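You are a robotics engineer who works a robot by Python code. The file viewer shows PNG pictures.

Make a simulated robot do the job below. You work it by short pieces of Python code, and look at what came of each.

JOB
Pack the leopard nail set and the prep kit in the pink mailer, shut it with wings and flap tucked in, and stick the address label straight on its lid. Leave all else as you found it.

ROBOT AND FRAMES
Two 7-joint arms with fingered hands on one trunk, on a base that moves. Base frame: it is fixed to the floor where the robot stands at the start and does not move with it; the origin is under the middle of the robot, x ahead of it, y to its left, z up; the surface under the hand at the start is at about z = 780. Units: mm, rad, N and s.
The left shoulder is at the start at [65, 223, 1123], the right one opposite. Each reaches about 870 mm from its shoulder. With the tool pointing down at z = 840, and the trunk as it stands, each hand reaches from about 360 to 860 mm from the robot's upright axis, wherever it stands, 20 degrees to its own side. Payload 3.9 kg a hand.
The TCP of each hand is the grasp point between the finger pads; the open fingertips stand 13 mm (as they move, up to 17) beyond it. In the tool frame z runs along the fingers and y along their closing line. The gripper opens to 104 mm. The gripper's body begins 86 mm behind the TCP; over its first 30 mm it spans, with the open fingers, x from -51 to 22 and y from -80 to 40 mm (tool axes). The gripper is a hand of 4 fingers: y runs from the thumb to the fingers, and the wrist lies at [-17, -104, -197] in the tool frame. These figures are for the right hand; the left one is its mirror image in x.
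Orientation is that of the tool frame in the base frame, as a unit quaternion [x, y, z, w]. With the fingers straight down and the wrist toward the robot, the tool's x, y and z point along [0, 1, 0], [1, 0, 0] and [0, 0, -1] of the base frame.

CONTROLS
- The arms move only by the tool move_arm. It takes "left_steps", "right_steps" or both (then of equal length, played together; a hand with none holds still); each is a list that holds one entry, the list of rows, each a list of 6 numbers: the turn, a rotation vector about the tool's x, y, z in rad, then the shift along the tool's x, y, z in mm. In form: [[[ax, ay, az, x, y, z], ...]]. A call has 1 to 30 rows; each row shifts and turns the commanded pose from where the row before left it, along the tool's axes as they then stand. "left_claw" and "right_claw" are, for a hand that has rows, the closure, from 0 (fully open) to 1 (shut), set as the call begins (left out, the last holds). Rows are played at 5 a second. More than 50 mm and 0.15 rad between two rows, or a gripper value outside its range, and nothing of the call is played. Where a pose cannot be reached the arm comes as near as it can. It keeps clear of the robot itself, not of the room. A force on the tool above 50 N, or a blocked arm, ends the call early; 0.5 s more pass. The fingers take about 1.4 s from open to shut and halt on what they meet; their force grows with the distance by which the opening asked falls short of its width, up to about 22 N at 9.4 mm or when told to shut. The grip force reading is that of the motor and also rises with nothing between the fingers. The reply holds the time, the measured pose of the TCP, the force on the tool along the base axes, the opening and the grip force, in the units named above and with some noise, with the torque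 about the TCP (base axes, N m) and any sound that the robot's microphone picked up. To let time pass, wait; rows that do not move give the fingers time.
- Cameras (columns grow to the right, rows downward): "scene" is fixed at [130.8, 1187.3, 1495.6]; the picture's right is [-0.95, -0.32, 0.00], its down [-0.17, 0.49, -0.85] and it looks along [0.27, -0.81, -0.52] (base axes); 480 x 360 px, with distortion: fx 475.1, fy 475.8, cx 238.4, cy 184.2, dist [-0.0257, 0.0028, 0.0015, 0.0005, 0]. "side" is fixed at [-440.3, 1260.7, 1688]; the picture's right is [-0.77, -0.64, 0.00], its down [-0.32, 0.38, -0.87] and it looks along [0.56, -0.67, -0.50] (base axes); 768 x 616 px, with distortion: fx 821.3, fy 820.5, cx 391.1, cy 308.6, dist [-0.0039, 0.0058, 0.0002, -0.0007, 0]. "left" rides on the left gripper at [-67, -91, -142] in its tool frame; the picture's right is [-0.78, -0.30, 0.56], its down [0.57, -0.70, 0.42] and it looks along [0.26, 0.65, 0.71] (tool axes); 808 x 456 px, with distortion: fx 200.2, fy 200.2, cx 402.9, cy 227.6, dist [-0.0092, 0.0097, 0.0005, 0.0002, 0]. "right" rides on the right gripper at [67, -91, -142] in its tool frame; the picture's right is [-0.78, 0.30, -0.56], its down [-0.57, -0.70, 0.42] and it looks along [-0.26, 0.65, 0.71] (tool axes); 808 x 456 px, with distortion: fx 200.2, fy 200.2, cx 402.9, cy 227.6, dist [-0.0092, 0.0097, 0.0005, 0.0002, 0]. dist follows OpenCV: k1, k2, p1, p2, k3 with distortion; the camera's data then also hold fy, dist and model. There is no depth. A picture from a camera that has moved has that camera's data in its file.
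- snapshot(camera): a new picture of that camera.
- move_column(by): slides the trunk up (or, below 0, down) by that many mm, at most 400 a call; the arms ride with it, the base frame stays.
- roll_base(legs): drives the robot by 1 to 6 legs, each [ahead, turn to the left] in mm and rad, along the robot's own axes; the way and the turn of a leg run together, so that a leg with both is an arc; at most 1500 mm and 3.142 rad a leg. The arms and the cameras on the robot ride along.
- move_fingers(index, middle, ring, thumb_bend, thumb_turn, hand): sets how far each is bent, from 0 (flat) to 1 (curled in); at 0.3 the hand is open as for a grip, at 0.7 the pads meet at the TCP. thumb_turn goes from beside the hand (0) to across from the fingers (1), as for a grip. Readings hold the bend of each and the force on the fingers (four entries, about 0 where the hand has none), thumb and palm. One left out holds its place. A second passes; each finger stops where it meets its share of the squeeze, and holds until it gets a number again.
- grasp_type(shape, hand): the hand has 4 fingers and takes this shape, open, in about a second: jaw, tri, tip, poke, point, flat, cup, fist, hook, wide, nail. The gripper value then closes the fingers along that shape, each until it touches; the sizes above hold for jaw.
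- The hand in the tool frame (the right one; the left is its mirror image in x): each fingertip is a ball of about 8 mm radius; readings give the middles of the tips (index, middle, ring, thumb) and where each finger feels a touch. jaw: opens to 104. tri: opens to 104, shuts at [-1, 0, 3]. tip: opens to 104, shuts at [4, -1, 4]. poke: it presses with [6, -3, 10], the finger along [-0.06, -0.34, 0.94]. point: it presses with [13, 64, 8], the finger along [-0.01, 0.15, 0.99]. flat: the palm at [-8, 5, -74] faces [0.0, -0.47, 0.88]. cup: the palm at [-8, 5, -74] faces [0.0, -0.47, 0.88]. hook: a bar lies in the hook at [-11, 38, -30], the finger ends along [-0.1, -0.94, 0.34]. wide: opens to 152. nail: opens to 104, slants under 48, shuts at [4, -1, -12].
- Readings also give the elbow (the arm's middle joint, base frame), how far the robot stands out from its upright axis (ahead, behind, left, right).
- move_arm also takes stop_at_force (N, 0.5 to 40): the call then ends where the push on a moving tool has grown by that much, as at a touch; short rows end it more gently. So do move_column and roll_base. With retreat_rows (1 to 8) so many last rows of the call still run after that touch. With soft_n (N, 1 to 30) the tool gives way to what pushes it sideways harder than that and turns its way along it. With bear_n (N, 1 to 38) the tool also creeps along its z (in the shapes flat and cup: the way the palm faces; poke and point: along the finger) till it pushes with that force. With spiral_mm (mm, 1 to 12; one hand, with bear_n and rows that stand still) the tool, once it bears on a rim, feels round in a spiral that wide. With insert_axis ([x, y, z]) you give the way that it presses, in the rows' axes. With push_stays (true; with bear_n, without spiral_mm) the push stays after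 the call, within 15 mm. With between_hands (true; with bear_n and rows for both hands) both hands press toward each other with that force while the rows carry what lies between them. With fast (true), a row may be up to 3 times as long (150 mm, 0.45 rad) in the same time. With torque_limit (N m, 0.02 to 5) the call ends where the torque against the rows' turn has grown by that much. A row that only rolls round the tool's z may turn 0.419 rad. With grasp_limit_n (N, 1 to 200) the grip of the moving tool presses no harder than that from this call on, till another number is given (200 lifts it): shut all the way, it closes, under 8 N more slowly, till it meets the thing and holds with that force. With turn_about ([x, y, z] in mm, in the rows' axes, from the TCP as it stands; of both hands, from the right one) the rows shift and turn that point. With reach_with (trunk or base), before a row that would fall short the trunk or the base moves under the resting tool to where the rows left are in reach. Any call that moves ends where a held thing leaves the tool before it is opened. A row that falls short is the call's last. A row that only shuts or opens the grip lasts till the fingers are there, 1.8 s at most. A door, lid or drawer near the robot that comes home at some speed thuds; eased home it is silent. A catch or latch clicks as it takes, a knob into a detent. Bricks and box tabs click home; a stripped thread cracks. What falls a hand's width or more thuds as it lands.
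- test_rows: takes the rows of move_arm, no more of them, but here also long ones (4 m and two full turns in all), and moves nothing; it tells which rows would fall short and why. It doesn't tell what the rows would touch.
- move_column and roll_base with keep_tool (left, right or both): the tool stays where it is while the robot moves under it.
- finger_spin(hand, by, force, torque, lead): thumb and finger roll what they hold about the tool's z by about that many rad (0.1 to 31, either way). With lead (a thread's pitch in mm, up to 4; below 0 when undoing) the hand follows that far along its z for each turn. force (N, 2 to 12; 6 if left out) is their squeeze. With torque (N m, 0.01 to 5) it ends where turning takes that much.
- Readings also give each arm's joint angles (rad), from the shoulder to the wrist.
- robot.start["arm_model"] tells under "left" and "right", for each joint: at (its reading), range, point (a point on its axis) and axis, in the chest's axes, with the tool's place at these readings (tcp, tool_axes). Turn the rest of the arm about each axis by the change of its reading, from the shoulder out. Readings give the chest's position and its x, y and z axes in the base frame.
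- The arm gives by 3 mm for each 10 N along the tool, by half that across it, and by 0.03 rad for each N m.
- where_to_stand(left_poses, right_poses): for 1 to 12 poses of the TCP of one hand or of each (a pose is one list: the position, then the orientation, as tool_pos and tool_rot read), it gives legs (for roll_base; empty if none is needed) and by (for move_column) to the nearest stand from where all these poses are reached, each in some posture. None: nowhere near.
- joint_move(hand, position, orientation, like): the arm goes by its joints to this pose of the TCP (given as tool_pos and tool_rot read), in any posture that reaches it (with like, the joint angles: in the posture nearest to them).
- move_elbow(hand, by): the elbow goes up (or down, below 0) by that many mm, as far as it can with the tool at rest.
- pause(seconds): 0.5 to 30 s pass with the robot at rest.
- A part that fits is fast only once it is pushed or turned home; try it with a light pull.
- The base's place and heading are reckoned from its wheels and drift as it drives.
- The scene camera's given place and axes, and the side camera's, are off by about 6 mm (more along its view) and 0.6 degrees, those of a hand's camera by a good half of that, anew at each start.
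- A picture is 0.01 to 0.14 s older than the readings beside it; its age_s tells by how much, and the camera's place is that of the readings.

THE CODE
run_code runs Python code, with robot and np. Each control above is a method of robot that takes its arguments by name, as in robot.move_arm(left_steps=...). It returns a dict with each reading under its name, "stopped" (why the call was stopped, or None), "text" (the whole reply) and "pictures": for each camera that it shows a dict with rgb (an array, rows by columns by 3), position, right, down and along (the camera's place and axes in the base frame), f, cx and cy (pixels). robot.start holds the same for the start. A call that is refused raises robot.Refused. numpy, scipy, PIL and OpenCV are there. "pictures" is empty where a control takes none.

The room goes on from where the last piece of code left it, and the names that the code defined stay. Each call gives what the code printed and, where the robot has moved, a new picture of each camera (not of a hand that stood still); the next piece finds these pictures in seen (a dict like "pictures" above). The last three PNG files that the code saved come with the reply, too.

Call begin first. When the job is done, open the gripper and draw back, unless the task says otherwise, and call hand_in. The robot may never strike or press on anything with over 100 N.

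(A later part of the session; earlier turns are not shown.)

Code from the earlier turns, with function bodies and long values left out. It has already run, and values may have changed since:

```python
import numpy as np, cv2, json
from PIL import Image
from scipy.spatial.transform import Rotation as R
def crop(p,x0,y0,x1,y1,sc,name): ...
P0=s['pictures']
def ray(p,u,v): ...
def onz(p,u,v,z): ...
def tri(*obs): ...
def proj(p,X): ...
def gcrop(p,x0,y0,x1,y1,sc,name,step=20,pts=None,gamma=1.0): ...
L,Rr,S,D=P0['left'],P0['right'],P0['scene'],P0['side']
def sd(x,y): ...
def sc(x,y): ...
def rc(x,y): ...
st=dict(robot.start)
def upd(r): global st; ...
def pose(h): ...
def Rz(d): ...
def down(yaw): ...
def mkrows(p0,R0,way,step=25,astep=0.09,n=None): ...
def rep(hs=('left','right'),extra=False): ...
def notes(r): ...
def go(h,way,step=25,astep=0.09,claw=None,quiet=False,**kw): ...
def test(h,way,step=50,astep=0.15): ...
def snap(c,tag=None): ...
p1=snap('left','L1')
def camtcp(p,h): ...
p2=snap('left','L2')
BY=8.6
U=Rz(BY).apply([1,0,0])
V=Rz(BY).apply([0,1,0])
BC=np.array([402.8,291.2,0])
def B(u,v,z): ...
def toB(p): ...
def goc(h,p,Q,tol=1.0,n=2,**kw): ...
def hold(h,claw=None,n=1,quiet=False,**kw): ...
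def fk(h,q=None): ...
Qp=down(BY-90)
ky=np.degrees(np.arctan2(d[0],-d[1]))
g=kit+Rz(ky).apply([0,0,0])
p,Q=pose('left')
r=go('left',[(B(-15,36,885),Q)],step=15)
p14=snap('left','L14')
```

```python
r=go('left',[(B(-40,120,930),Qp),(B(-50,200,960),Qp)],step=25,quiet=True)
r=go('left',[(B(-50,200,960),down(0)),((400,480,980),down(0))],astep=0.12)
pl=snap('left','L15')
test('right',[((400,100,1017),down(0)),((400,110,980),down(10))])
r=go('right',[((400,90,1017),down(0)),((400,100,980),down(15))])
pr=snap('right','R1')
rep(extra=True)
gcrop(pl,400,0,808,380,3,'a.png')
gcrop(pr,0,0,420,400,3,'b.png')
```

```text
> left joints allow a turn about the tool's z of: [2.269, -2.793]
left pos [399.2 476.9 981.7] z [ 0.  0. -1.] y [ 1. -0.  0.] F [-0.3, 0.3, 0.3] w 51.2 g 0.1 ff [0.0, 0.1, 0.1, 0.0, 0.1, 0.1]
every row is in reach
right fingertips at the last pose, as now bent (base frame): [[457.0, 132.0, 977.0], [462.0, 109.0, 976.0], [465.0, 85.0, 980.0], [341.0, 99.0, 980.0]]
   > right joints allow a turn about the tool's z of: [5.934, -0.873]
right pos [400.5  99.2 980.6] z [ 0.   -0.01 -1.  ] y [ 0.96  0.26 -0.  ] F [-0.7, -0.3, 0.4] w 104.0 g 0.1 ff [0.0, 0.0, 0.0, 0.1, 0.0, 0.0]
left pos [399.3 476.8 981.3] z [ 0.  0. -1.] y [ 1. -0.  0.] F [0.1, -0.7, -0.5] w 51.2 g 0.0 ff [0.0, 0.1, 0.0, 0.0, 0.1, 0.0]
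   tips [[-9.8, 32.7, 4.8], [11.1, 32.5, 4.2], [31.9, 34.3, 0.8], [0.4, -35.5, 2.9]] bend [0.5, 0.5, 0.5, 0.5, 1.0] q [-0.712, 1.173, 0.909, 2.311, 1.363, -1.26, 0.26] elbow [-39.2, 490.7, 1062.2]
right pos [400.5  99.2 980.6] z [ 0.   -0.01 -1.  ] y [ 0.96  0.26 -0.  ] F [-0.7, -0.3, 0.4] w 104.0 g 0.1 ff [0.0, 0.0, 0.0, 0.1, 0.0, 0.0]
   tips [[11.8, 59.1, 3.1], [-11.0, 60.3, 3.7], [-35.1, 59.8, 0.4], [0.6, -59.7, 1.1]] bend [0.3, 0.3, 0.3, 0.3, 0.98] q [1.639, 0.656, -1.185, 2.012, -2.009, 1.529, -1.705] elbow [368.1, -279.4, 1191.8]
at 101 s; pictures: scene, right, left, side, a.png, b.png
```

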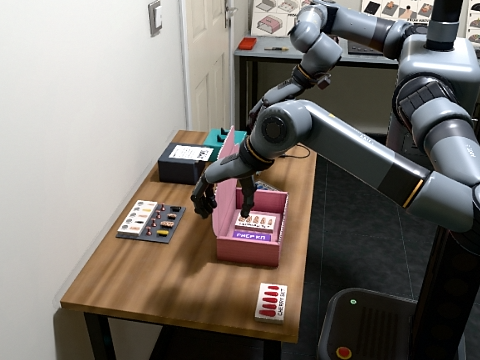

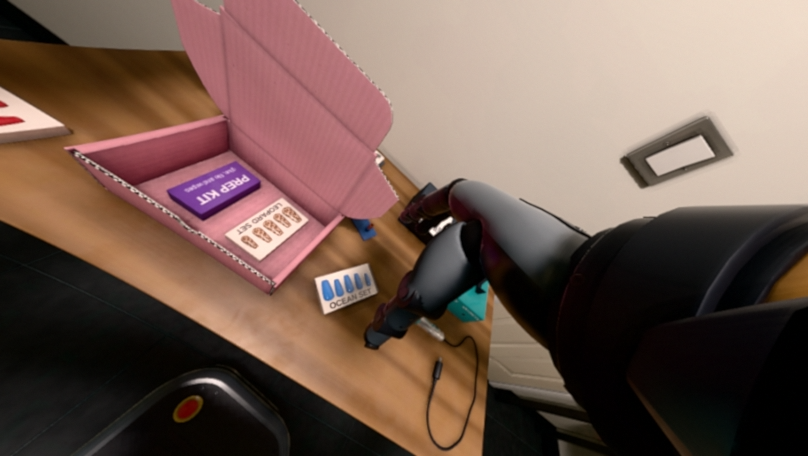

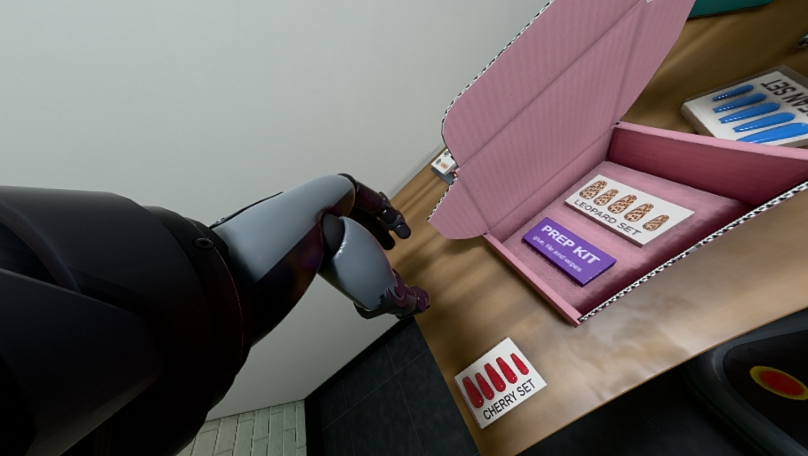

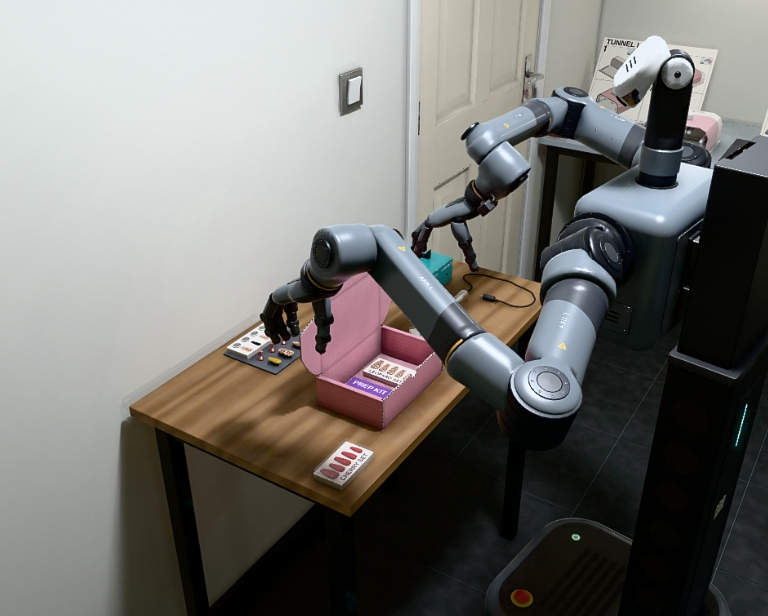

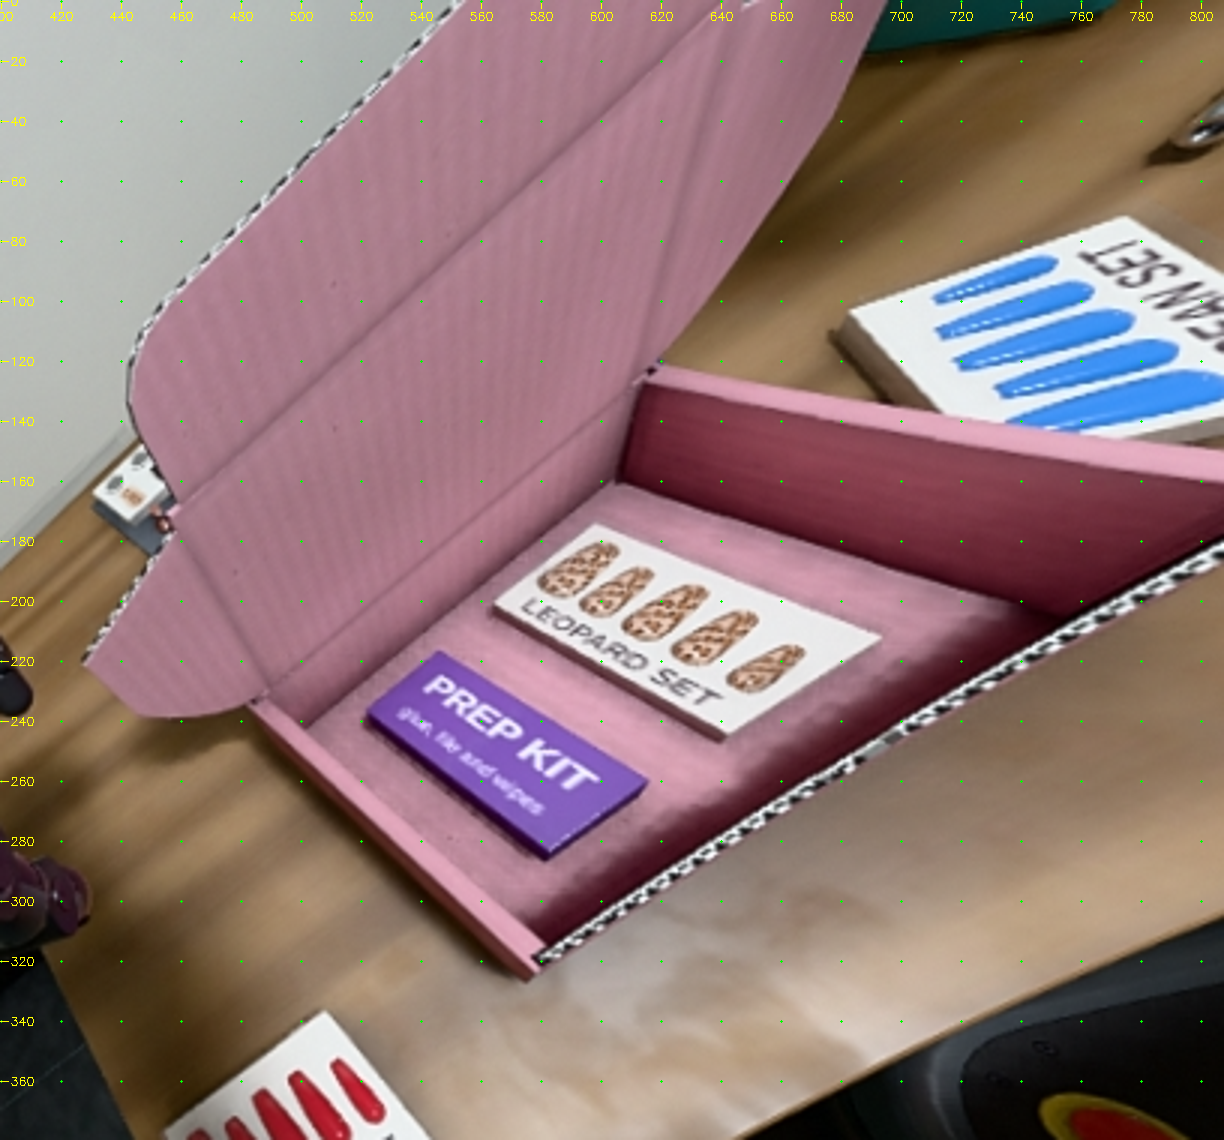

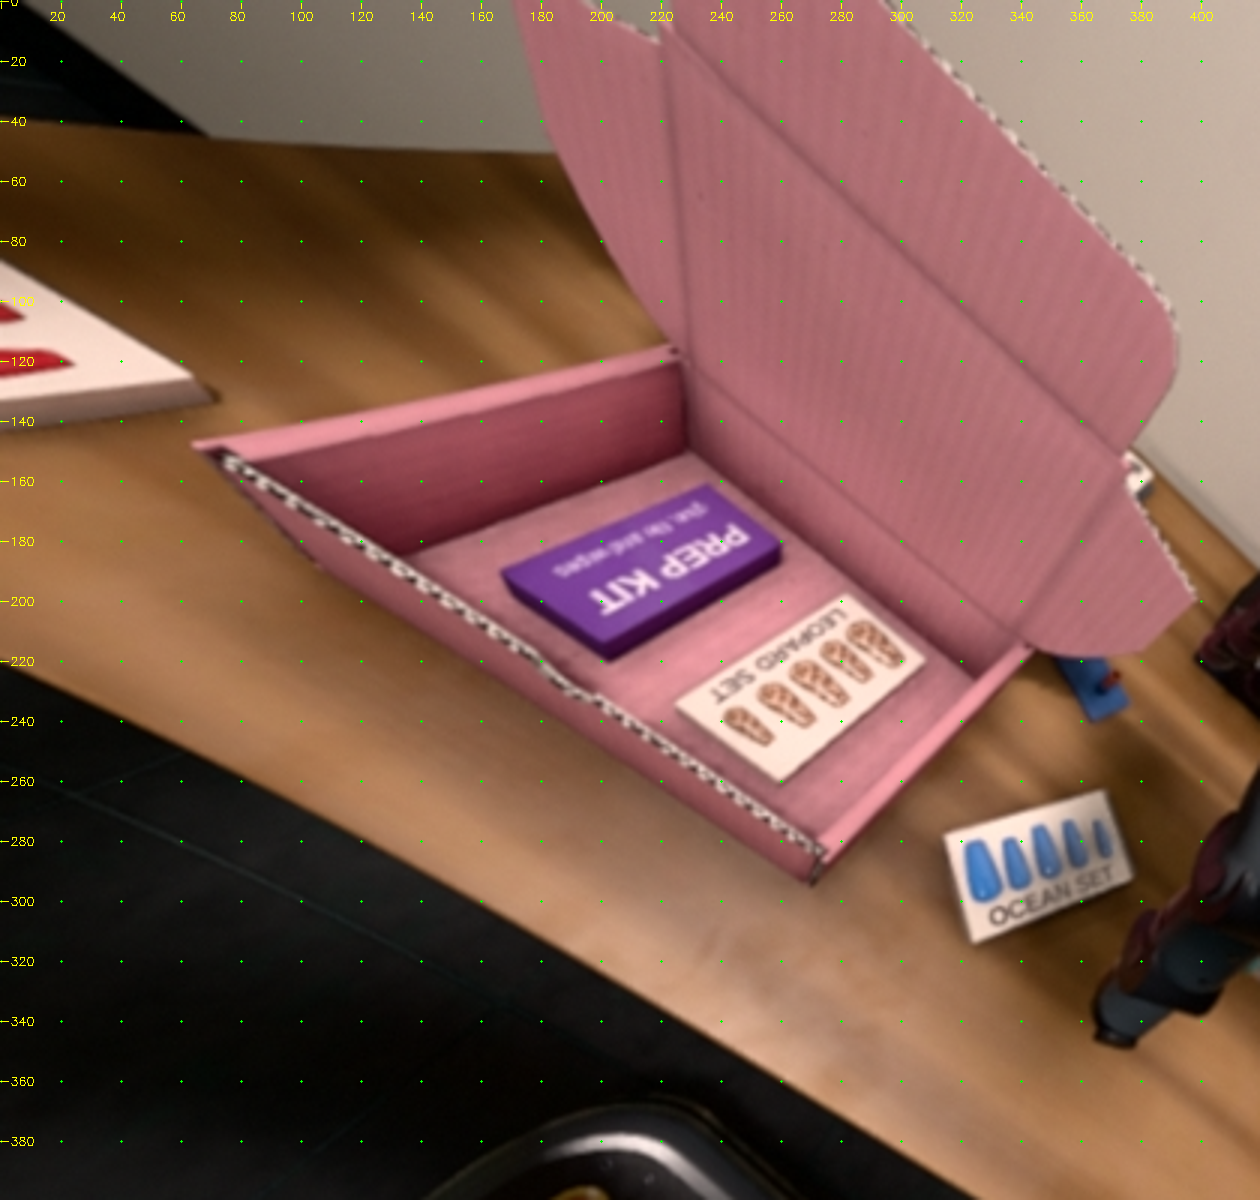

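```python
from scipy.optimize import least_squares
for k_ in P0: P0[k_]['cam']=k_
CAL={c:np.zeros(6) for c in ('left','right','scene','side')}
def cal(p,cam=None,x=None):
    cam=cam or p['cam']; x=CAL[cam] if x is None else x
    M=np.stack([p['right'],p['down'],p['along']],1)
    q=dict(p); M2=M@R.from_rotvec(x[:3]).as_matrix()
    q['position']=np.array(p['position'])+M@x[3:]; q['right'],q['down'],q['along']=M2.T
    return q
# model params
MP=dict(D=70,W=110,H=62,tw=9,Vw=98,Ll=137,Ww=55,s1=110,s2=62,s3=130,uh=68,ub=67,zf=2,Vf=97,Lf=55)
def mpt(name,m,lid=90,wl=0,wr=0,fl=0):
    D,W,H=m['D'],m['W'],780+m['H']
    sg=1 if name.endswith('L') else -1; n=name[:-1]
    if n=='F': return np.array([-D,sg*W,H])
    if n=='B': return np.array([D,sg*W,H])
    if n=='Fb': return np.array([-D,sg*W,780])
    if n=='Bb': return np.array([D,sg*W,780])
    if n=='Bf': return np.array([m['ub'],sg*(W-m['tw']),780+m['zf']])
    a=np.radians(lid); e=np.array([-np.cos(a),0,np.sin(a)]); nn=np.array([-np.sin(a),0,-np.cos(a)])
    o=np.array([m['uh'],0,H]); w=np.radians(wl if sg>0 else wr); wd=np.array([0,sg*np.cos(w),0])+nn*np.sin(w)
    vv=np.array([0,sg,0])
    if n=='wt': return o+e*m['s1']+vv*m['Vw']+wd*m['Ww']
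    if n=='w2': return o+e*m['s2']+vv*m['Vw']+wd*m['Ww']
    if n=='w3': return o+e*m['s3']+vv*m['Vw']
    if n=='w0': return o+vv*m['Vw']
    if n=='lt': return o+e*m['Ll']+vv*m['Vf']
    f=np.radians(fl); fd=e*np.cos(f)+nn*np.sin(f)
    if n=='ft': return o+e*m['Ll']+vv*(m['Vf']-20)+fd*m['Lf']
def tow(bp,q): 
    return Rz(bp[2]).apply(q)+np.array([bp[0],bp[1],0])
obs=[] # (pic,boxstate,name,u,v)
def A(p,bs,**kw):
    for n,uv in kw.items(): obs.append((p,bs,n,uv[0],uv[1]))
A(L,0,FR=(762,214),FL=(552.5,343.5),BfR=(585,190),wtR=(649,56.5),wtL=(423.5,251.5),w2L=(437,261.5),w2R=(634.5,99),ltL=(450,210),ltR=(598,78),w3R=(601,82),BR=(591.5,160),BL=(473,256.5))
A(Rr,0,FR=(140.5,430),BfR=(238,281),BfL=(27,220),wtR=(300,263.5),ltR=(232.5,222.5),w3R=(241,232),BR=(253,275),w2R=(293,275.5))
A(p1,0,FL=(603,297),FbL=(592,308.5),wtL=(410,136),w2L=(435,173),BL=(487.5,181))
A(p2,0,wtL=(558,158),w2L=(557.5,220),BL=(615,224),BbL=(600.5,250.5))
A(D,0,FL=sd(703,638)[1:],BL=sd(472,551)[1:],FbL=sd(703,742)[1:],BbL=sd(477,650)[1:],wtL=sd(415,405)[1:],BfR=sd(700,472)[1:])
A(S,0,FL=sc(914,546)[1:],FR=sc(953,336)[1:],BL=sc(665,516)[1:],FbL=sc(910,634)[1:],BbL=sc(666,606)[1:],BfR=sc(742,400)[1:])
A(pl,1,FL=(575.5,326.5),BfR=(605,160),wtL=(428,221),w2L=(446.5,238),w2R=(677.5,38.5),ltL=(459,168.5),BL=(482,234.5),BR=(619,120.5))
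A(pr,1,FL=(63.5,147),BL=(224,114),BfL=(229.5,150),wtR=(398,199),w2R=(380,216),ltR=(374,151),FR=(274,286),FbR=(270,294),BR=(344,214),w3L=(219.5,15),ltL=(223,8))
A(p14,1,FR=(418,166),FL=(520,312),BL=(378,383),FbL=(527.5,322.5))
# free landmarks
lm=[[(L,723,121),(Rr,327,341),(pl,775.5,71),(pr,377.5,290.5)],[(L,652,140),(Rr,309,311),(pl,682,104),(pr,367.5,262.5)],[(L,689,191),(Rr,238,360),(pr,314.3,278)],[(L,783,176),(Rr,260,398),(pr,324,314)],
 [(p1,475.2,236.6),(p2,567.5,297),(L,469.3,292.5),sd(462,697),sc(688,651)],[(p1,503,271.5),(p2,640.5,372.7),(L,494,320.5),sd(550,730),sc(790,659)],[(p1,435.5,313.5),(p2,513.5,421),(L,450,357.5),sc(772,793)],
 [(p1,453.5,190.7),(p2,519.3,220),sd(345,623),sc(549,606)],[(p1,470,207.5),(p2,554,250),sd(417,643),sc(630,610)],[(p1,409,227.5),(p2,453.3,267.7),(L,417,285.5),sd(247,718),sc(520,720)],
 [(pl,597.5,174),(pr,308,219)],[(pl,693.5,212),(pr,259.5,260.5)],[(pl,641,244.5),(pr,225,234.5)],[(pl,563.5,200.5),(pr,281.5,197.5)],
 [rc(755,568),(L,637,40)],[rc(691,351),sc(476,190)]]
keys=list(MP);cams=list(CAL)
x0=np.concatenate([np.zeros(24),[402.8,291.2,8.6,403,286,8.6,90,90],[MP[k] for k in keys],np.concatenate([tri(*l)[0] for l in lm])])
def res(x,show=False):
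    cx={c:x[6*i:6*i+6] for i,c in enumerate(cams)};m=dict(zip(keys,x[32:32+len(keys)]));LM=x[32+len(keys):].reshape(-1,3);r=[]
    for p,bs,n,u,v in obs:
        e=proj(cal(p,x=cx[p['cam']]),tow(x[24+3*bs:27+3*bs],mpt(n,m,x[30+bs])))[0]-[u,v]; r+=list(e)
        if show and np.abs(e).max()>2: print(p['cam'],bs,n,e.round(1))
    for l,X in zip(lm,LM):
        for p,u,v in l:
            e=proj(cal(p,x=cx[p['cam']]),X)[0]-[u,v]; r+=list(e)
            if show and np.abs(e).max()>2: print(p['cam'],X,e.round(1))
    for c in cams:
        s_=0.55 if c in('left','right') else 1
        r+=list(cx[c][:3]/(0.007*s_))+list(cx[c][3:]/(4.5*s_))
    r+=[(m[k]-MP[k])/20 for k in keys]
    return np.array(r)
sol=least_squares(res,x0,loss='soft_l1',x_scale='jac');x=sol.x;res(x,True)
for i,c in enumerate(cams): CAL[c]=x[6*i:6*i+6];print(c,np.degrees(CAL[c][:3]).round(2),CAL[c][3:].round(1))
print(x[24:32].round(1));M=dict(zip(keys,x[32:32+len(keys)]));print({k:round(v,1) for k,v in M.items()});print(x[32+len(keys):].reshape(-1,3).round(1))
bp=x[27:30].copy()
```

```text
left 0 w2L [2.2 1.7]
right 0 BfR [1.3 2.9]
left 1 FL [ 2.4 -2.3]
left 1 FL [-1.   3.5]
left [-0.13  0.43  0.15] [-0.5  2.7 -0.2]
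right [-0.14  0.01  0.1 ] [ 2.2  2.5 -2.5]
scene [ 0.2  -0.13  0.05] [-2.3  0.1 -2.7]
side [ 0.11 -0.11 -0.28] [0.1 1.4 0.5]
[399.5 290.4   8.2 401.  285.    8.3  90.4  90.3]
{'D': np.float64(70.7), 'W': np.float64(109.9), 'H': np.float64(61.6), 'tw': np.float64(13.8), 'Vw': np.float64(99.1), 'Ll': np.float64(136.2), 'Ww': np.float64(52.6), 's1': np.float64(108.4), 's2': np.float64(60.2), 's3': np.float64(126.1), 'uh': np.float64(68.2), 'ub': np.float64(64.7), 'zf': np.float64(4.8), 'Vf': np.float64(93.2), 'Lf': np.float64(55.0)}
[[460.5  50.5 790.7]
 [487.1  99.1 789.2]
 [401.8 143.1 790. ]
 [376.1  93.4 788.2]
 [423.9 453.5 789.5]
 [369.  442.  789.2]
 [348.8 536.6 787.9]
 [507.1 453.2 797.3]
 [463.4 442.5 798.6]
 [484.5 540.5 797.6]
 [461.4 225.8 793.6]
 [367.  212.4 791. ]
 [360.6 267.8 789.1]
 [454.8 280.1 791.8]
 [614.8  15.1 850.5]
 [716.4 107.1 851.9]]
at 101 s; pictures: none, as the robot has not moved
```

```python
M['tw']=9.5;M['Vf']=95
def setbox(b):
    global bp,BY,U,V,BC
    bp=np.array(b,float);BY=bp[2];U=Rz(BY).apply([1,0,0]);V=Rz(BY).apply([0,1,0]);BC=np.array([bp[0],bp[1],0])
setbox(bp)
def wire(lid=90,wl=0,wr=0,fl=0,b=None):
    b=bp if b is None else b
    P=lambda n: tow(b,mpt(n,M,lid,wl,wr,fl))
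    E=[('FL','FR'),('FL','BL'),('FR','BR'),('FL','FbL'),('FR','FbR'),('BL','BbL'),('BR','BbR'),('FbL','FbR'),('FbL','BbL'),('FbR','BbR'),('ltL','ltR'),('ftL','ftR'),('w0L','w0R')]
    for s_ in 'LR': E+=[('w0'+s_,'w3'+s_),('w3'+s_,'wt'+s_),('wt'+s_,'w2'+s_),('lt'+s_,'ft'+s_)]
    return [(P(a),P(c)) for a,c in E]
def show(p,box,sc,name,segs=None,pts=None,step=20,gamma=1.0,cam=None):
    q=cal(p,cam);x0,y0,x1,y1=box
    gcrop(q,x0,y0,x1,y1,sc,name,step=step,pts=pts,gamma=gamma)
    if segs:
        im=np.array(Image.open(name))
        for a,c in segs:
            X=np.linspace(a,c,8)
            if ((X-q['position'])@q['along']).min()<20: continue
            uv=(proj(q,X)-[x0,y0]+.5)*sc
            if np.abs(uv).max()>5000: continue
            cv2.polylines(im,[uv.astype(np.int32)],False,(0,255,0),1,cv2.LINE_AA)
        Image.fromarray(im).save(name)
def snapc(c,tag=None):
    p=dict(snap(c,tag));p['cam']=c;return p
def tips(h):
    p,Q=pose(h);return p+Q.apply(np.array(st[h+'_fingertips']))
Qp=down(BY-90)
r=go('left',[(B(0,260,980),down(0)),(B(60,290,960),Qp)],astep=0.12)
for sh in ('poke','point','flat'):
    r=upd(robot.grasp_type(shape=sh,hand='left'));print(sh,st['left_fingertips'],st['left_bend'])
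    p=snapc('side'); crop(p,130,220,430,460,3,'s_%s.png'%sh)
```

```text
> left joints allow a turn about the tool's z of: [0.349, -4.712]
left pos [418.6 580.3 958.5] z [-0.  0. -1.] y [ 0.14 -0.99 -0.  ] F [0.2, 0.5, -0.2] w 51.2 g 0.1 ff [0.0, 0.0, 0.1, 0.0, 0.1, 0.0]
poke [[-5.8, -2.2, 2.5], [12.0, -2.7, -43.2], [30.5, -6.5, -49.8], [-17.8, 2.0, -34.0]] [0.72, 0.91, 0.93, 1.0, 0.86]
point [[-11.4, 59.9, 2.1], [10.8, -7.3, -53.2], [30.4, -10.7, -54.8], [-19.9, 32.5, -25.6]] [0.28, 0.98, 0.96, 0.98, 0.85]
flat [[-15.9, 93.0, -21.4], [11.1, 99.4, -11.7], [38.5, 87.7, -14.8], [-42.6, 53.7, -45.4]] [0.01, 0.05, 0.08, 0.74, 0.04]
at 108 s; pictures: scene, left, side, s_poke.png, s_point.png, s_flat.png
```

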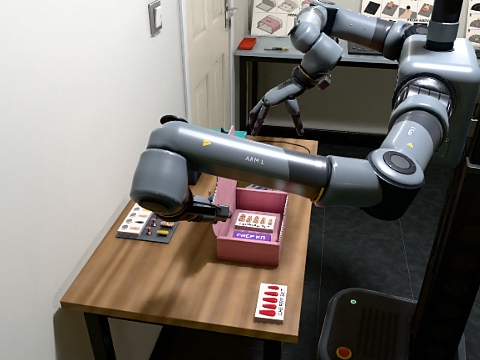

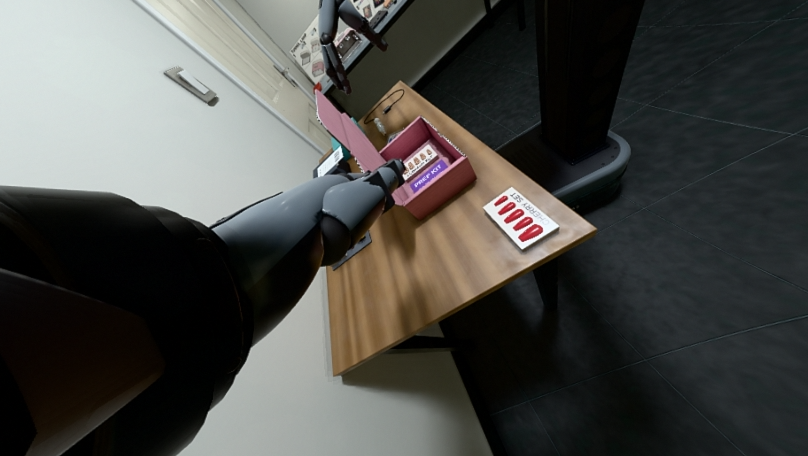

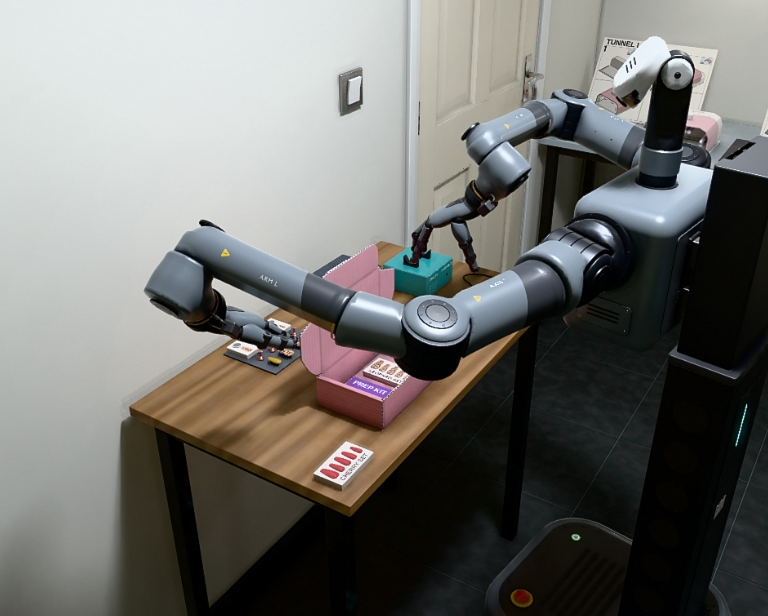

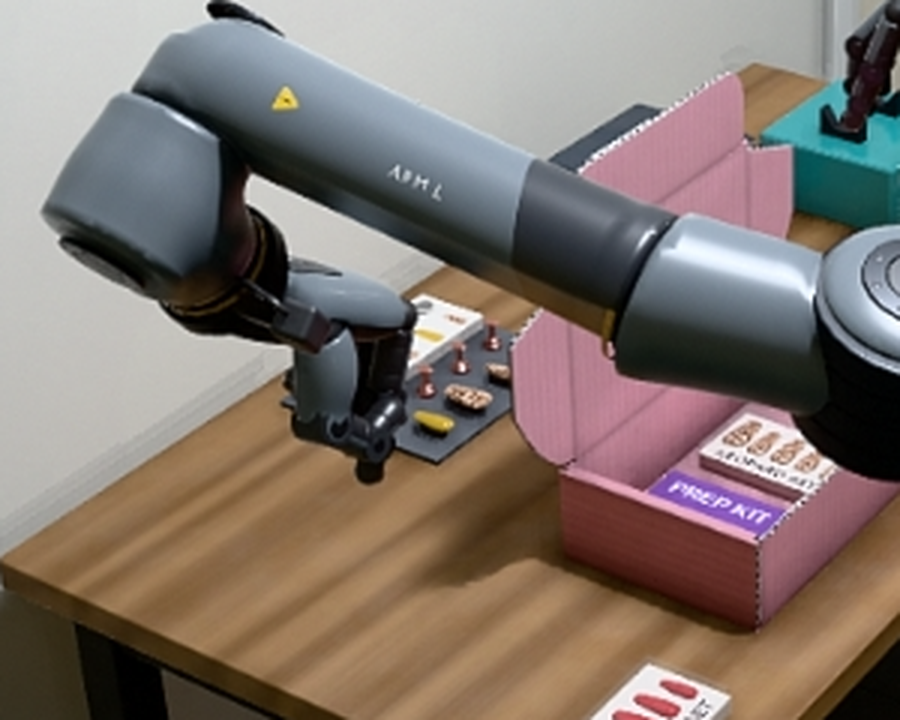

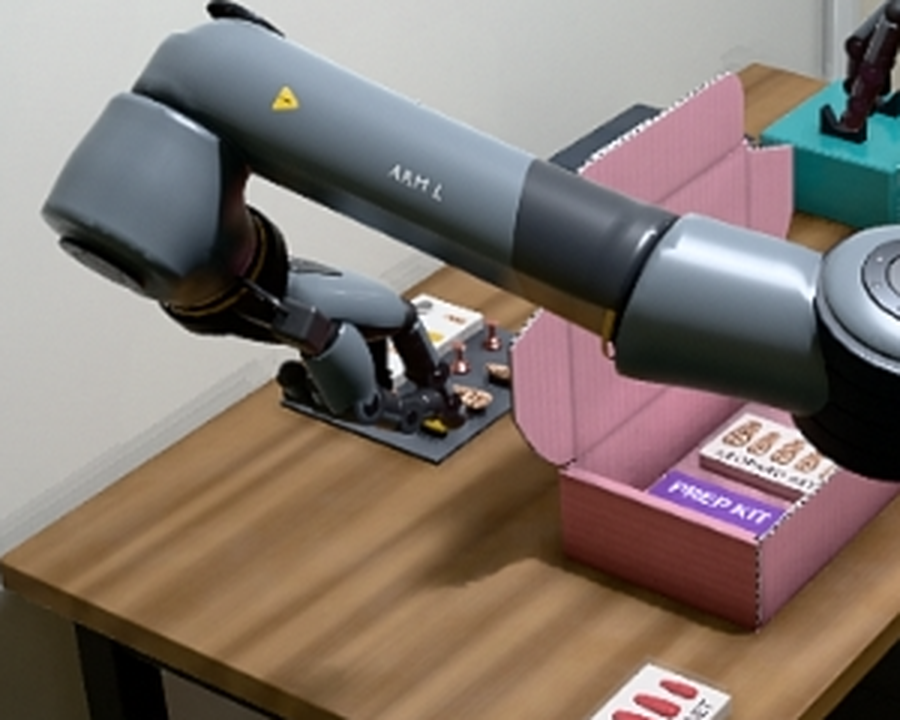

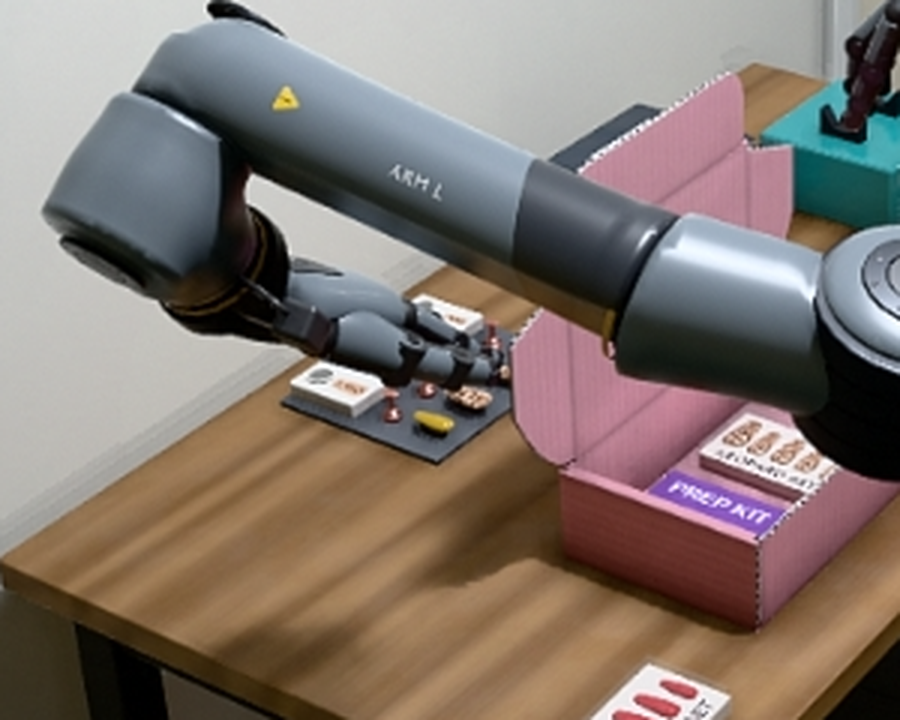

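```python
r=upd(robot.grasp_type(shape='poke',hand='left'))
r=upd(robot.move_fingers(index=0.05,hand='left'));
r=upd(robot.pause(seconds=0.5));rep(['left'],True)
def tcp_for(h,P,Q,f=0): return np.array(P)-Q.apply(np.array(st[h+'_fingertips'][f]))
def wingtip(sg,th,r=38,z=912,off=9.5):
    t=np.radians(th)
    return B(M['uh']-r*np.sin(t)+off*np.cos(t), sg*(M['Vw']+r*np.cos(t)+off*np.sin(t)), z)
Qw=down(BY-95)
way=[(tcp_for('left',B(90,190,930),Qw),Qw),(tcp_for('left',B(90,137,912),Qw),Qw)]
test('left',way+[(tcp_for('left',wingtip(1,t),Qw),Qw) for t in (0,45,90,135)])
r=go('left',way,step=15)
print(toB(tips('left')))
p=snapc('left');show(p,(250,0,560,280),3.5,'a.png',wire(),pts=tips('left'))
p=snapc('right');show(p,(40,0,420,300),3,'b.png',wire(),pts=tips('left'))
```

```text
left pos [418.8 580.3 958.6] z [-0.  0. -1.] y [ 0.14 -0.99 -0.  ] F [0.1, 0.1, -0.6] w 22.3 g 0.1 ff [0.0, 0.1, 0.0, 0.0, 0.0, 0.0]
   tips [[-5.0, -18.3, -6.1], [10.9, -3.8, -45.9], [30.1, -6.6, -53.8], [-17.7, 0.5, -35.1]] bend [0.77, 0.93, 0.95, 1.0, 0.84] q [0.173, 1.497, 0.133, 1.234, 2.072, -1.876, -1.545] elbow [121.0, 511.7, 1110.0]
every row is in reach
left fingertips at the last pose, as now bent (base frame): [[425.0, 368.0, 913.0], [442.0, 354.0, 953.0], [460.0, 359.0, 961.0], [413.0, 348.0, 942.0]]
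   > left joints allow a turn about the tool's z of: [2.094, -4.014]
left pos [480.4 415.9 904.4] z [ 0. -0. -1.] y [ 0.05 -1.    0.  ] F [1.2, 0.0, -0.4] w 22.3 g 0.0 ff [0.0, 0.1, 0.0, 0.1, 0.1, 0.0]
[[ 94.1 136.8 910.4]
 [108.7 121.1 950.3]
 [128.1 122.2 958.2]
 [ 79.8 119.3 939.5]]
at 114 s; pictures: scene, left, side, a.png, b.png
```

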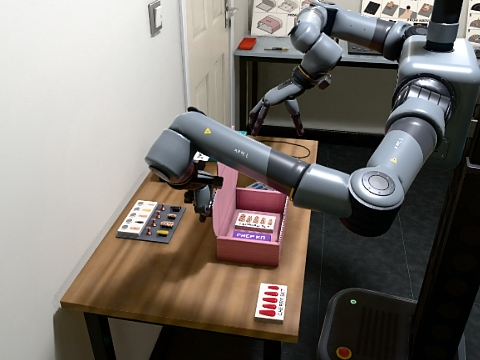

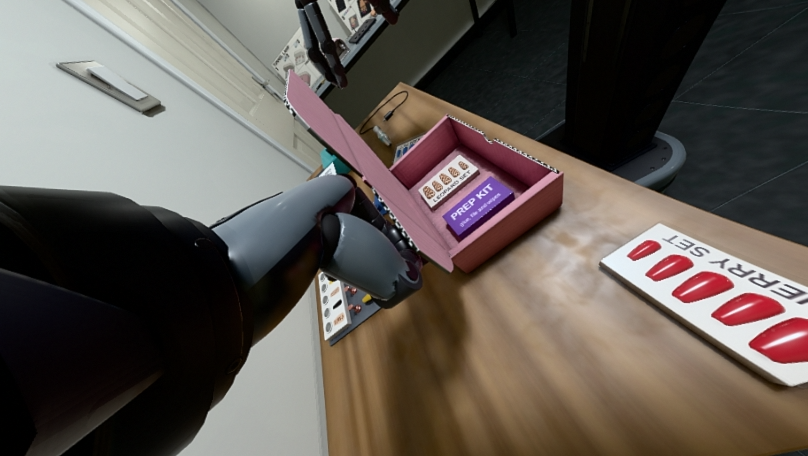

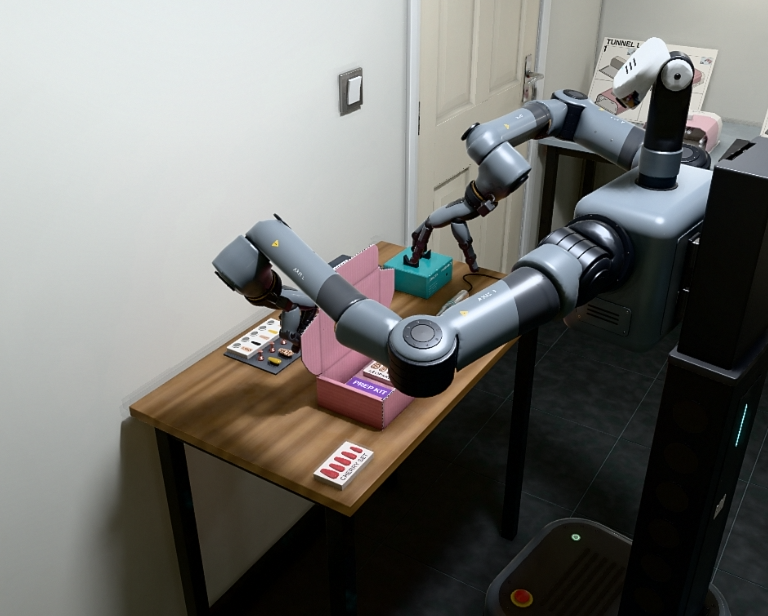

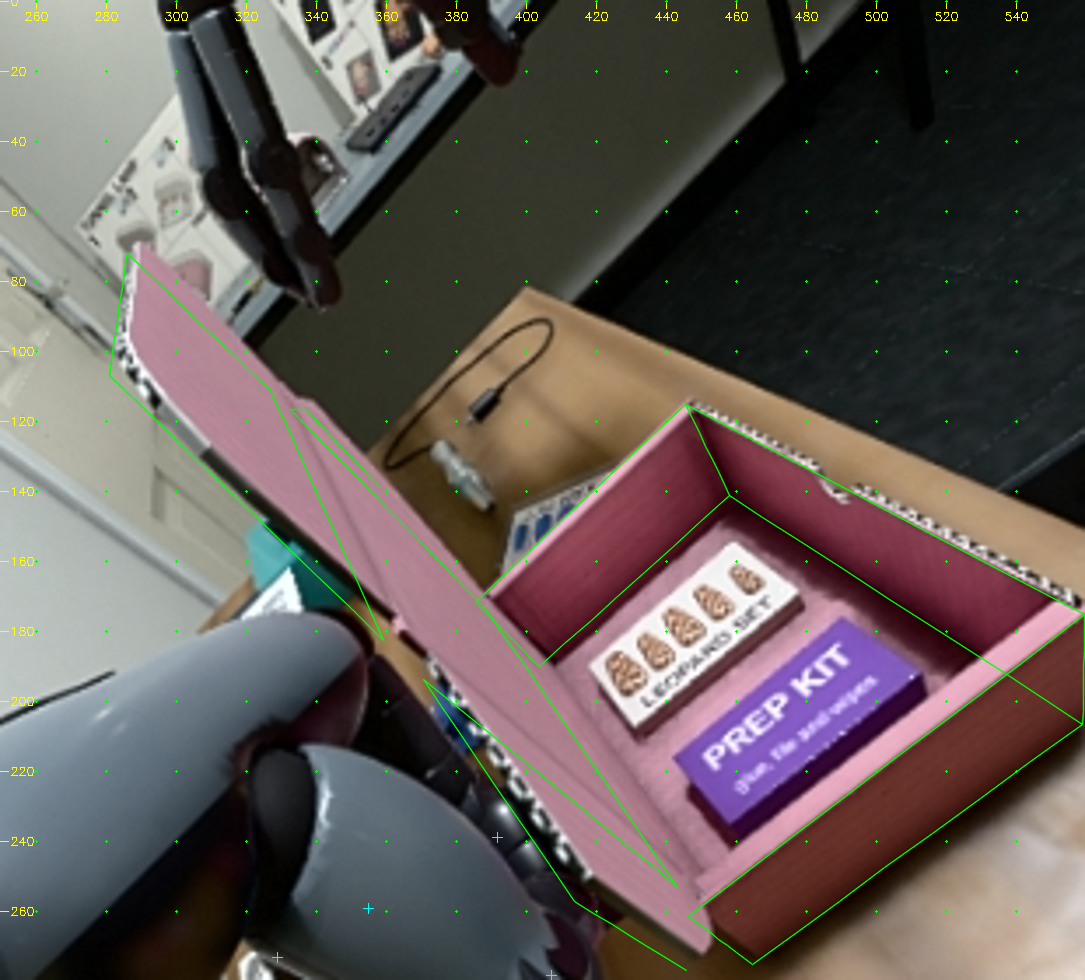

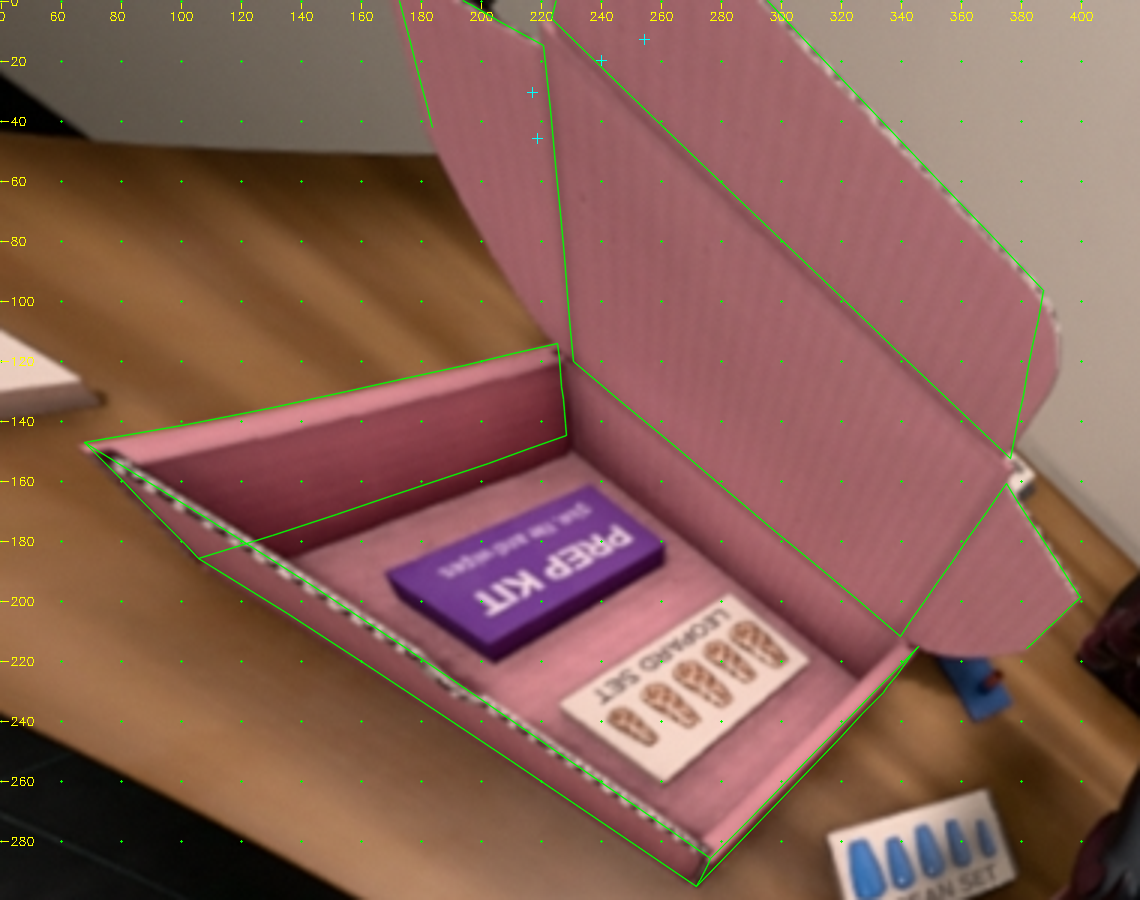

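```python
p,Q=pose('left')
r=go('left',[(p+8*U,Q),(p+8*U+130*V+[0,0,30],Q)],step=15)
r=upd(robot.grasp_type(shape='jaw',hand='left'));r=upd(robot.pause(seconds=0.7));print(st['left_bend'])
r=upd(robot.grasp_type(shape='point',hand='left'));r=upd(robot.pause(seconds=0.7));print(st['left_bend'])
r=upd(robot.move_fingers(index=0.05,hand='left'));r=upd(robot.pause(seconds=0.7));rep(['left'],True);notes(r)
```

```text
> left joints allow a turn about the tool's z of: [1.571, -4.189]
left pos [468.5 546.7 935.6] z [ 0.   -0.01 -1.  ] y [ 0.05 -1.    0.01] F [0.9, -0.4, 0.2] w 22.3 g 0.1 ff [0.0, 0.1, 0.1, 0.2, 0.0, 0.1]
[0.3, 0.3, 0.3, 0.35, 0.98]
[0.29, 1.0, 1.0, 0.99, 0.87]
left pos [468.5 546.4 935.8] z [-0. -0. -1.] y [ 0.06 -1.    0.  ] F [0.5, 0.3, 0.9] w 24.3 g 0.1 ff [0.0, 0.1, 0.0, 0.0, 0.1, 0.0]
   tips [[-12.7, 53.5, 3.5], [10.8, -6.9, -56.5], [30.7, -10.9, -60.9], [-19.0, 29.0, -25.5]] bend [0.33, 1.0, 1.0, 0.99, 0.87] q [0.435, 1.372, -0.059, 1.199, 1.965, -1.894, -1.545] elbow [164.3, 497.9, 1088.0]
   > left_mean force: [0.11, -0.21, -0.07]
   > right_mean force: [0.36, -0.07, 0.11]
at 122 s; pictures: scene, left, side
```

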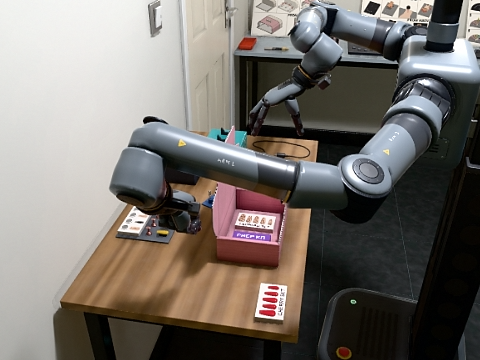

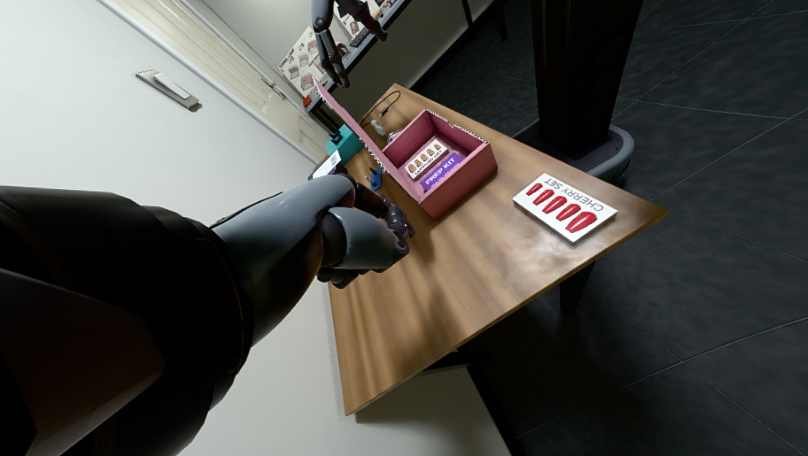

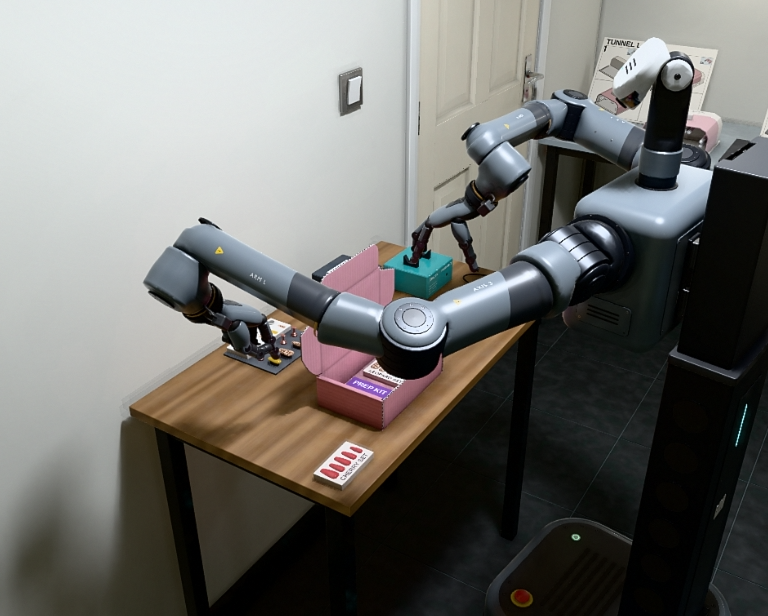

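```python
r=upd(robot.grasp_type(shape='jaw',hand='left'));r=upd(robot.pause(seconds=0.7));print(st['left_bend'])
r=upd(robot.move_fingers(index=0.0,middle=1,ring=1,hand='left'));print(r['text'][:50],st['left_bend'],st['left_fingertips'],st['left_shape'])
r=upd(robot.pause(seconds=1));print(st['left_bend'],st['left_fingertips'])
r=upd(robot.move_fingers(thumb_bend=0.8,thumb_turn=0.9,hand='left'));r=upd(robot.pause(seconds=1));print(st['left_bend'],st['left_fingertips'],st['left_finger forces'])
```

```text
[0.33, 0.3, 0.3, 0.35, 0.97]
time_s: 125.4
left_tool_pos: [468.5, 546.4, 935.8] [0.36, 0.42, 0.42, 0.35, 0.97] [[-11.3, 48.5, 5.5], [11.2, 43.0, 5.1], [32.0, 44.3, 4.1], [0.2, -61.1, 1.3]] fingers
[0.39, 0.55, 0.53, 0.35, 0.97] [[-11.0, 41.7, 7.3], [11.3, 26.9, 1.5], [30.9, 28.9, 2.0], [0.2, -61.1, 1.3]]
[0.35, 0.78, 0.76, 0.78, 0.93] [[-11.7, 52.7, 3.9], [10.2, -1.1, -14.2], [28.6, -2.9, -10.4], [-13.5, 4.1, -4.3]] [0.1, 0.0, 0.1, 0.0, 0.1, 0.0]
at 129 s; pictures: scene, left, side
```

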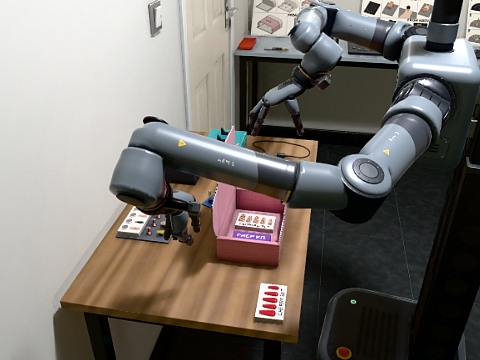

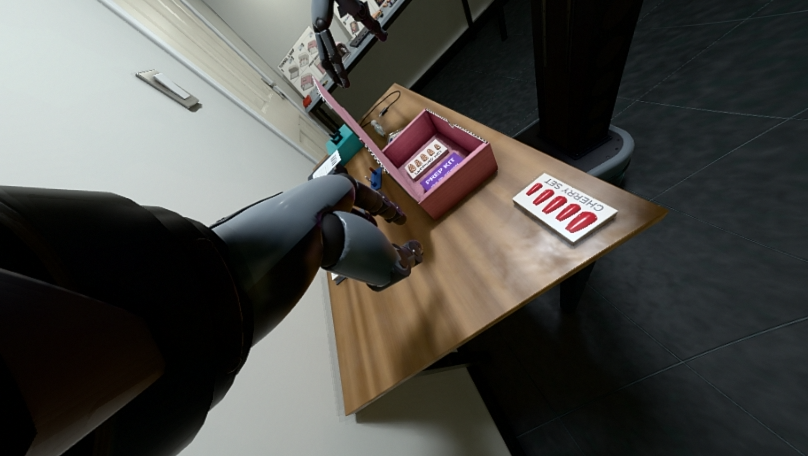

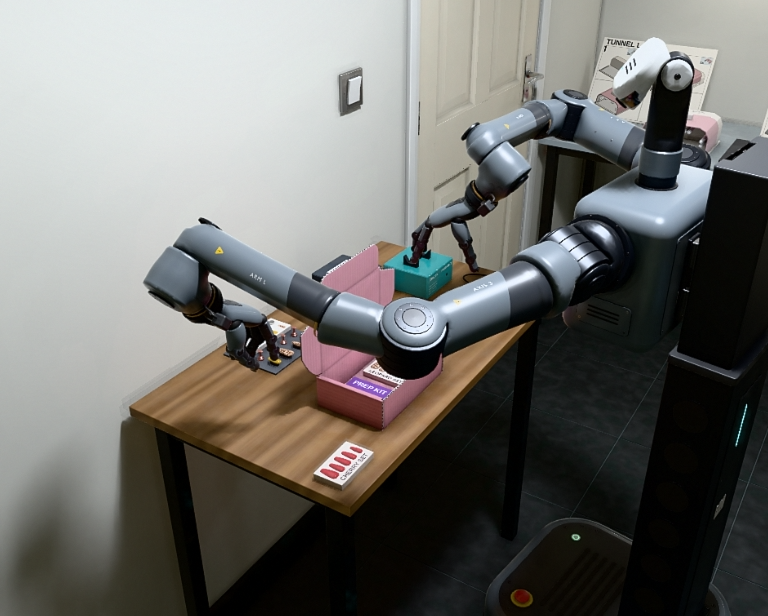

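```python
r=upd(robot.grasp_type(shape='jaw',hand='left'))
hold('left',0.0,n=5,grasp_limit_n=200)
r=upd(robot.move_fingers(index=0.0,hand='left'));print(st['left_bend'],st['left_fingertips'],st['left_shape'])
for i in range(3):
    r=upd(robot.pause(seconds=1));print(st['left_bend'],st['left_fingertips'])
r=upd(robot.move_fingers(middle=1,ring=1,hand='left'));print(st['left_bend'],st['left_fingertips'],st['left_shape'])
for i in range(3):
    r=upd(robot.pause(seconds=1));print(st['left_bend'],st['left_fingertips'])
```

```text
> left_mean force: [0.01, -0.23, 0.01]
   > right_mean force: [0.08, -0.34, 0.28]
   > left joints allow a turn about the tool's z of: [1.571, -4.189]
left pos [468.5 546.4 935.8] z [-0. -0. -1.] y [ 0.06 -1.    0.  ] F [-0.2, 0.0, -1.3] w 102.6 g 0.1 ff [0.1, 0.1, 0.0, 0.0, 0.0, 0.1]
   tips [[-11.8, 55.3, 3.5], [11.9, 60.5, 3.9], [34.7, 60.5, 0.0], [0.2, -60.1, 1.2]] bend [0.33, 0.3, 0.3, 0.29, 0.98] q [0.435, 1.372, -0.059, 1.199, 1.965, -1.894, -1.545] elbow [164.3, 497.9, 1088.0]
[0.29, 0.3, 0.3, 0.29, 0.98] [[-12.1, 60.3, 2.3], [11.9, 60.5, 3.9], [34.7, 60.5, 0.0], [0.2, -60.1, 1.2]] fingers
[0.23, 0.3, 0.3, 0.29, 0.98] [[-13.6, 66.5, -1.2], [11.9, 60.5, 3.9], [34.7, 60.5, 0.0], [0.2, -60.1, 1.2]]
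[0.21, 0.3, 0.3, 0.27, 0.98] [[-14.3, 70.4, -3.0], [11.9, 60.5, 3.9], [34.7, 60.5, 0.0], [0.2, -60.1, 1.2]]
[0.12, 0.3, 0.3, 0.24, 0.98] [[-14.1, 83.3, -12.1], [11.9, 60.5, 3.9], [34.7, 60.5, 0.0], [0.2, -60.1, 1.2]]
[0.0, 0.65, 0.62, 0.35, 0.98] [[-16.8, 98.4, -27.1], [11.8, 19.1, -0.9], [30.8, 18.1, -0.3], [0.2, -60.1, 1.2]] fingers
[0.0, 0.82, 0.8, 0.35, 0.98] [[-17.2, 97.8, -28.3], [11.0, -8.2, -22.1], [28.8, -13.4, -16.8], [0.2, -60.1, 1.2]]
[0.0, 0.94, 0.89, 0.35, 0.98] [[-17.2, 97.8, -28.3], [10.5, -16.8, -45.2], [28.0, -24.5, -37.5], [0.2, -60.1, 1.2]]
[0.0, 0.99, 0.93, 0.35, 0.98] [[-17.2, 97.8, -28.3], [10.8, -9.9, -53.9], [29.3, -20.6, -49.2], [0.2, -60.1, 1.2]]
at 139 s; pictures: scene, left, side
```

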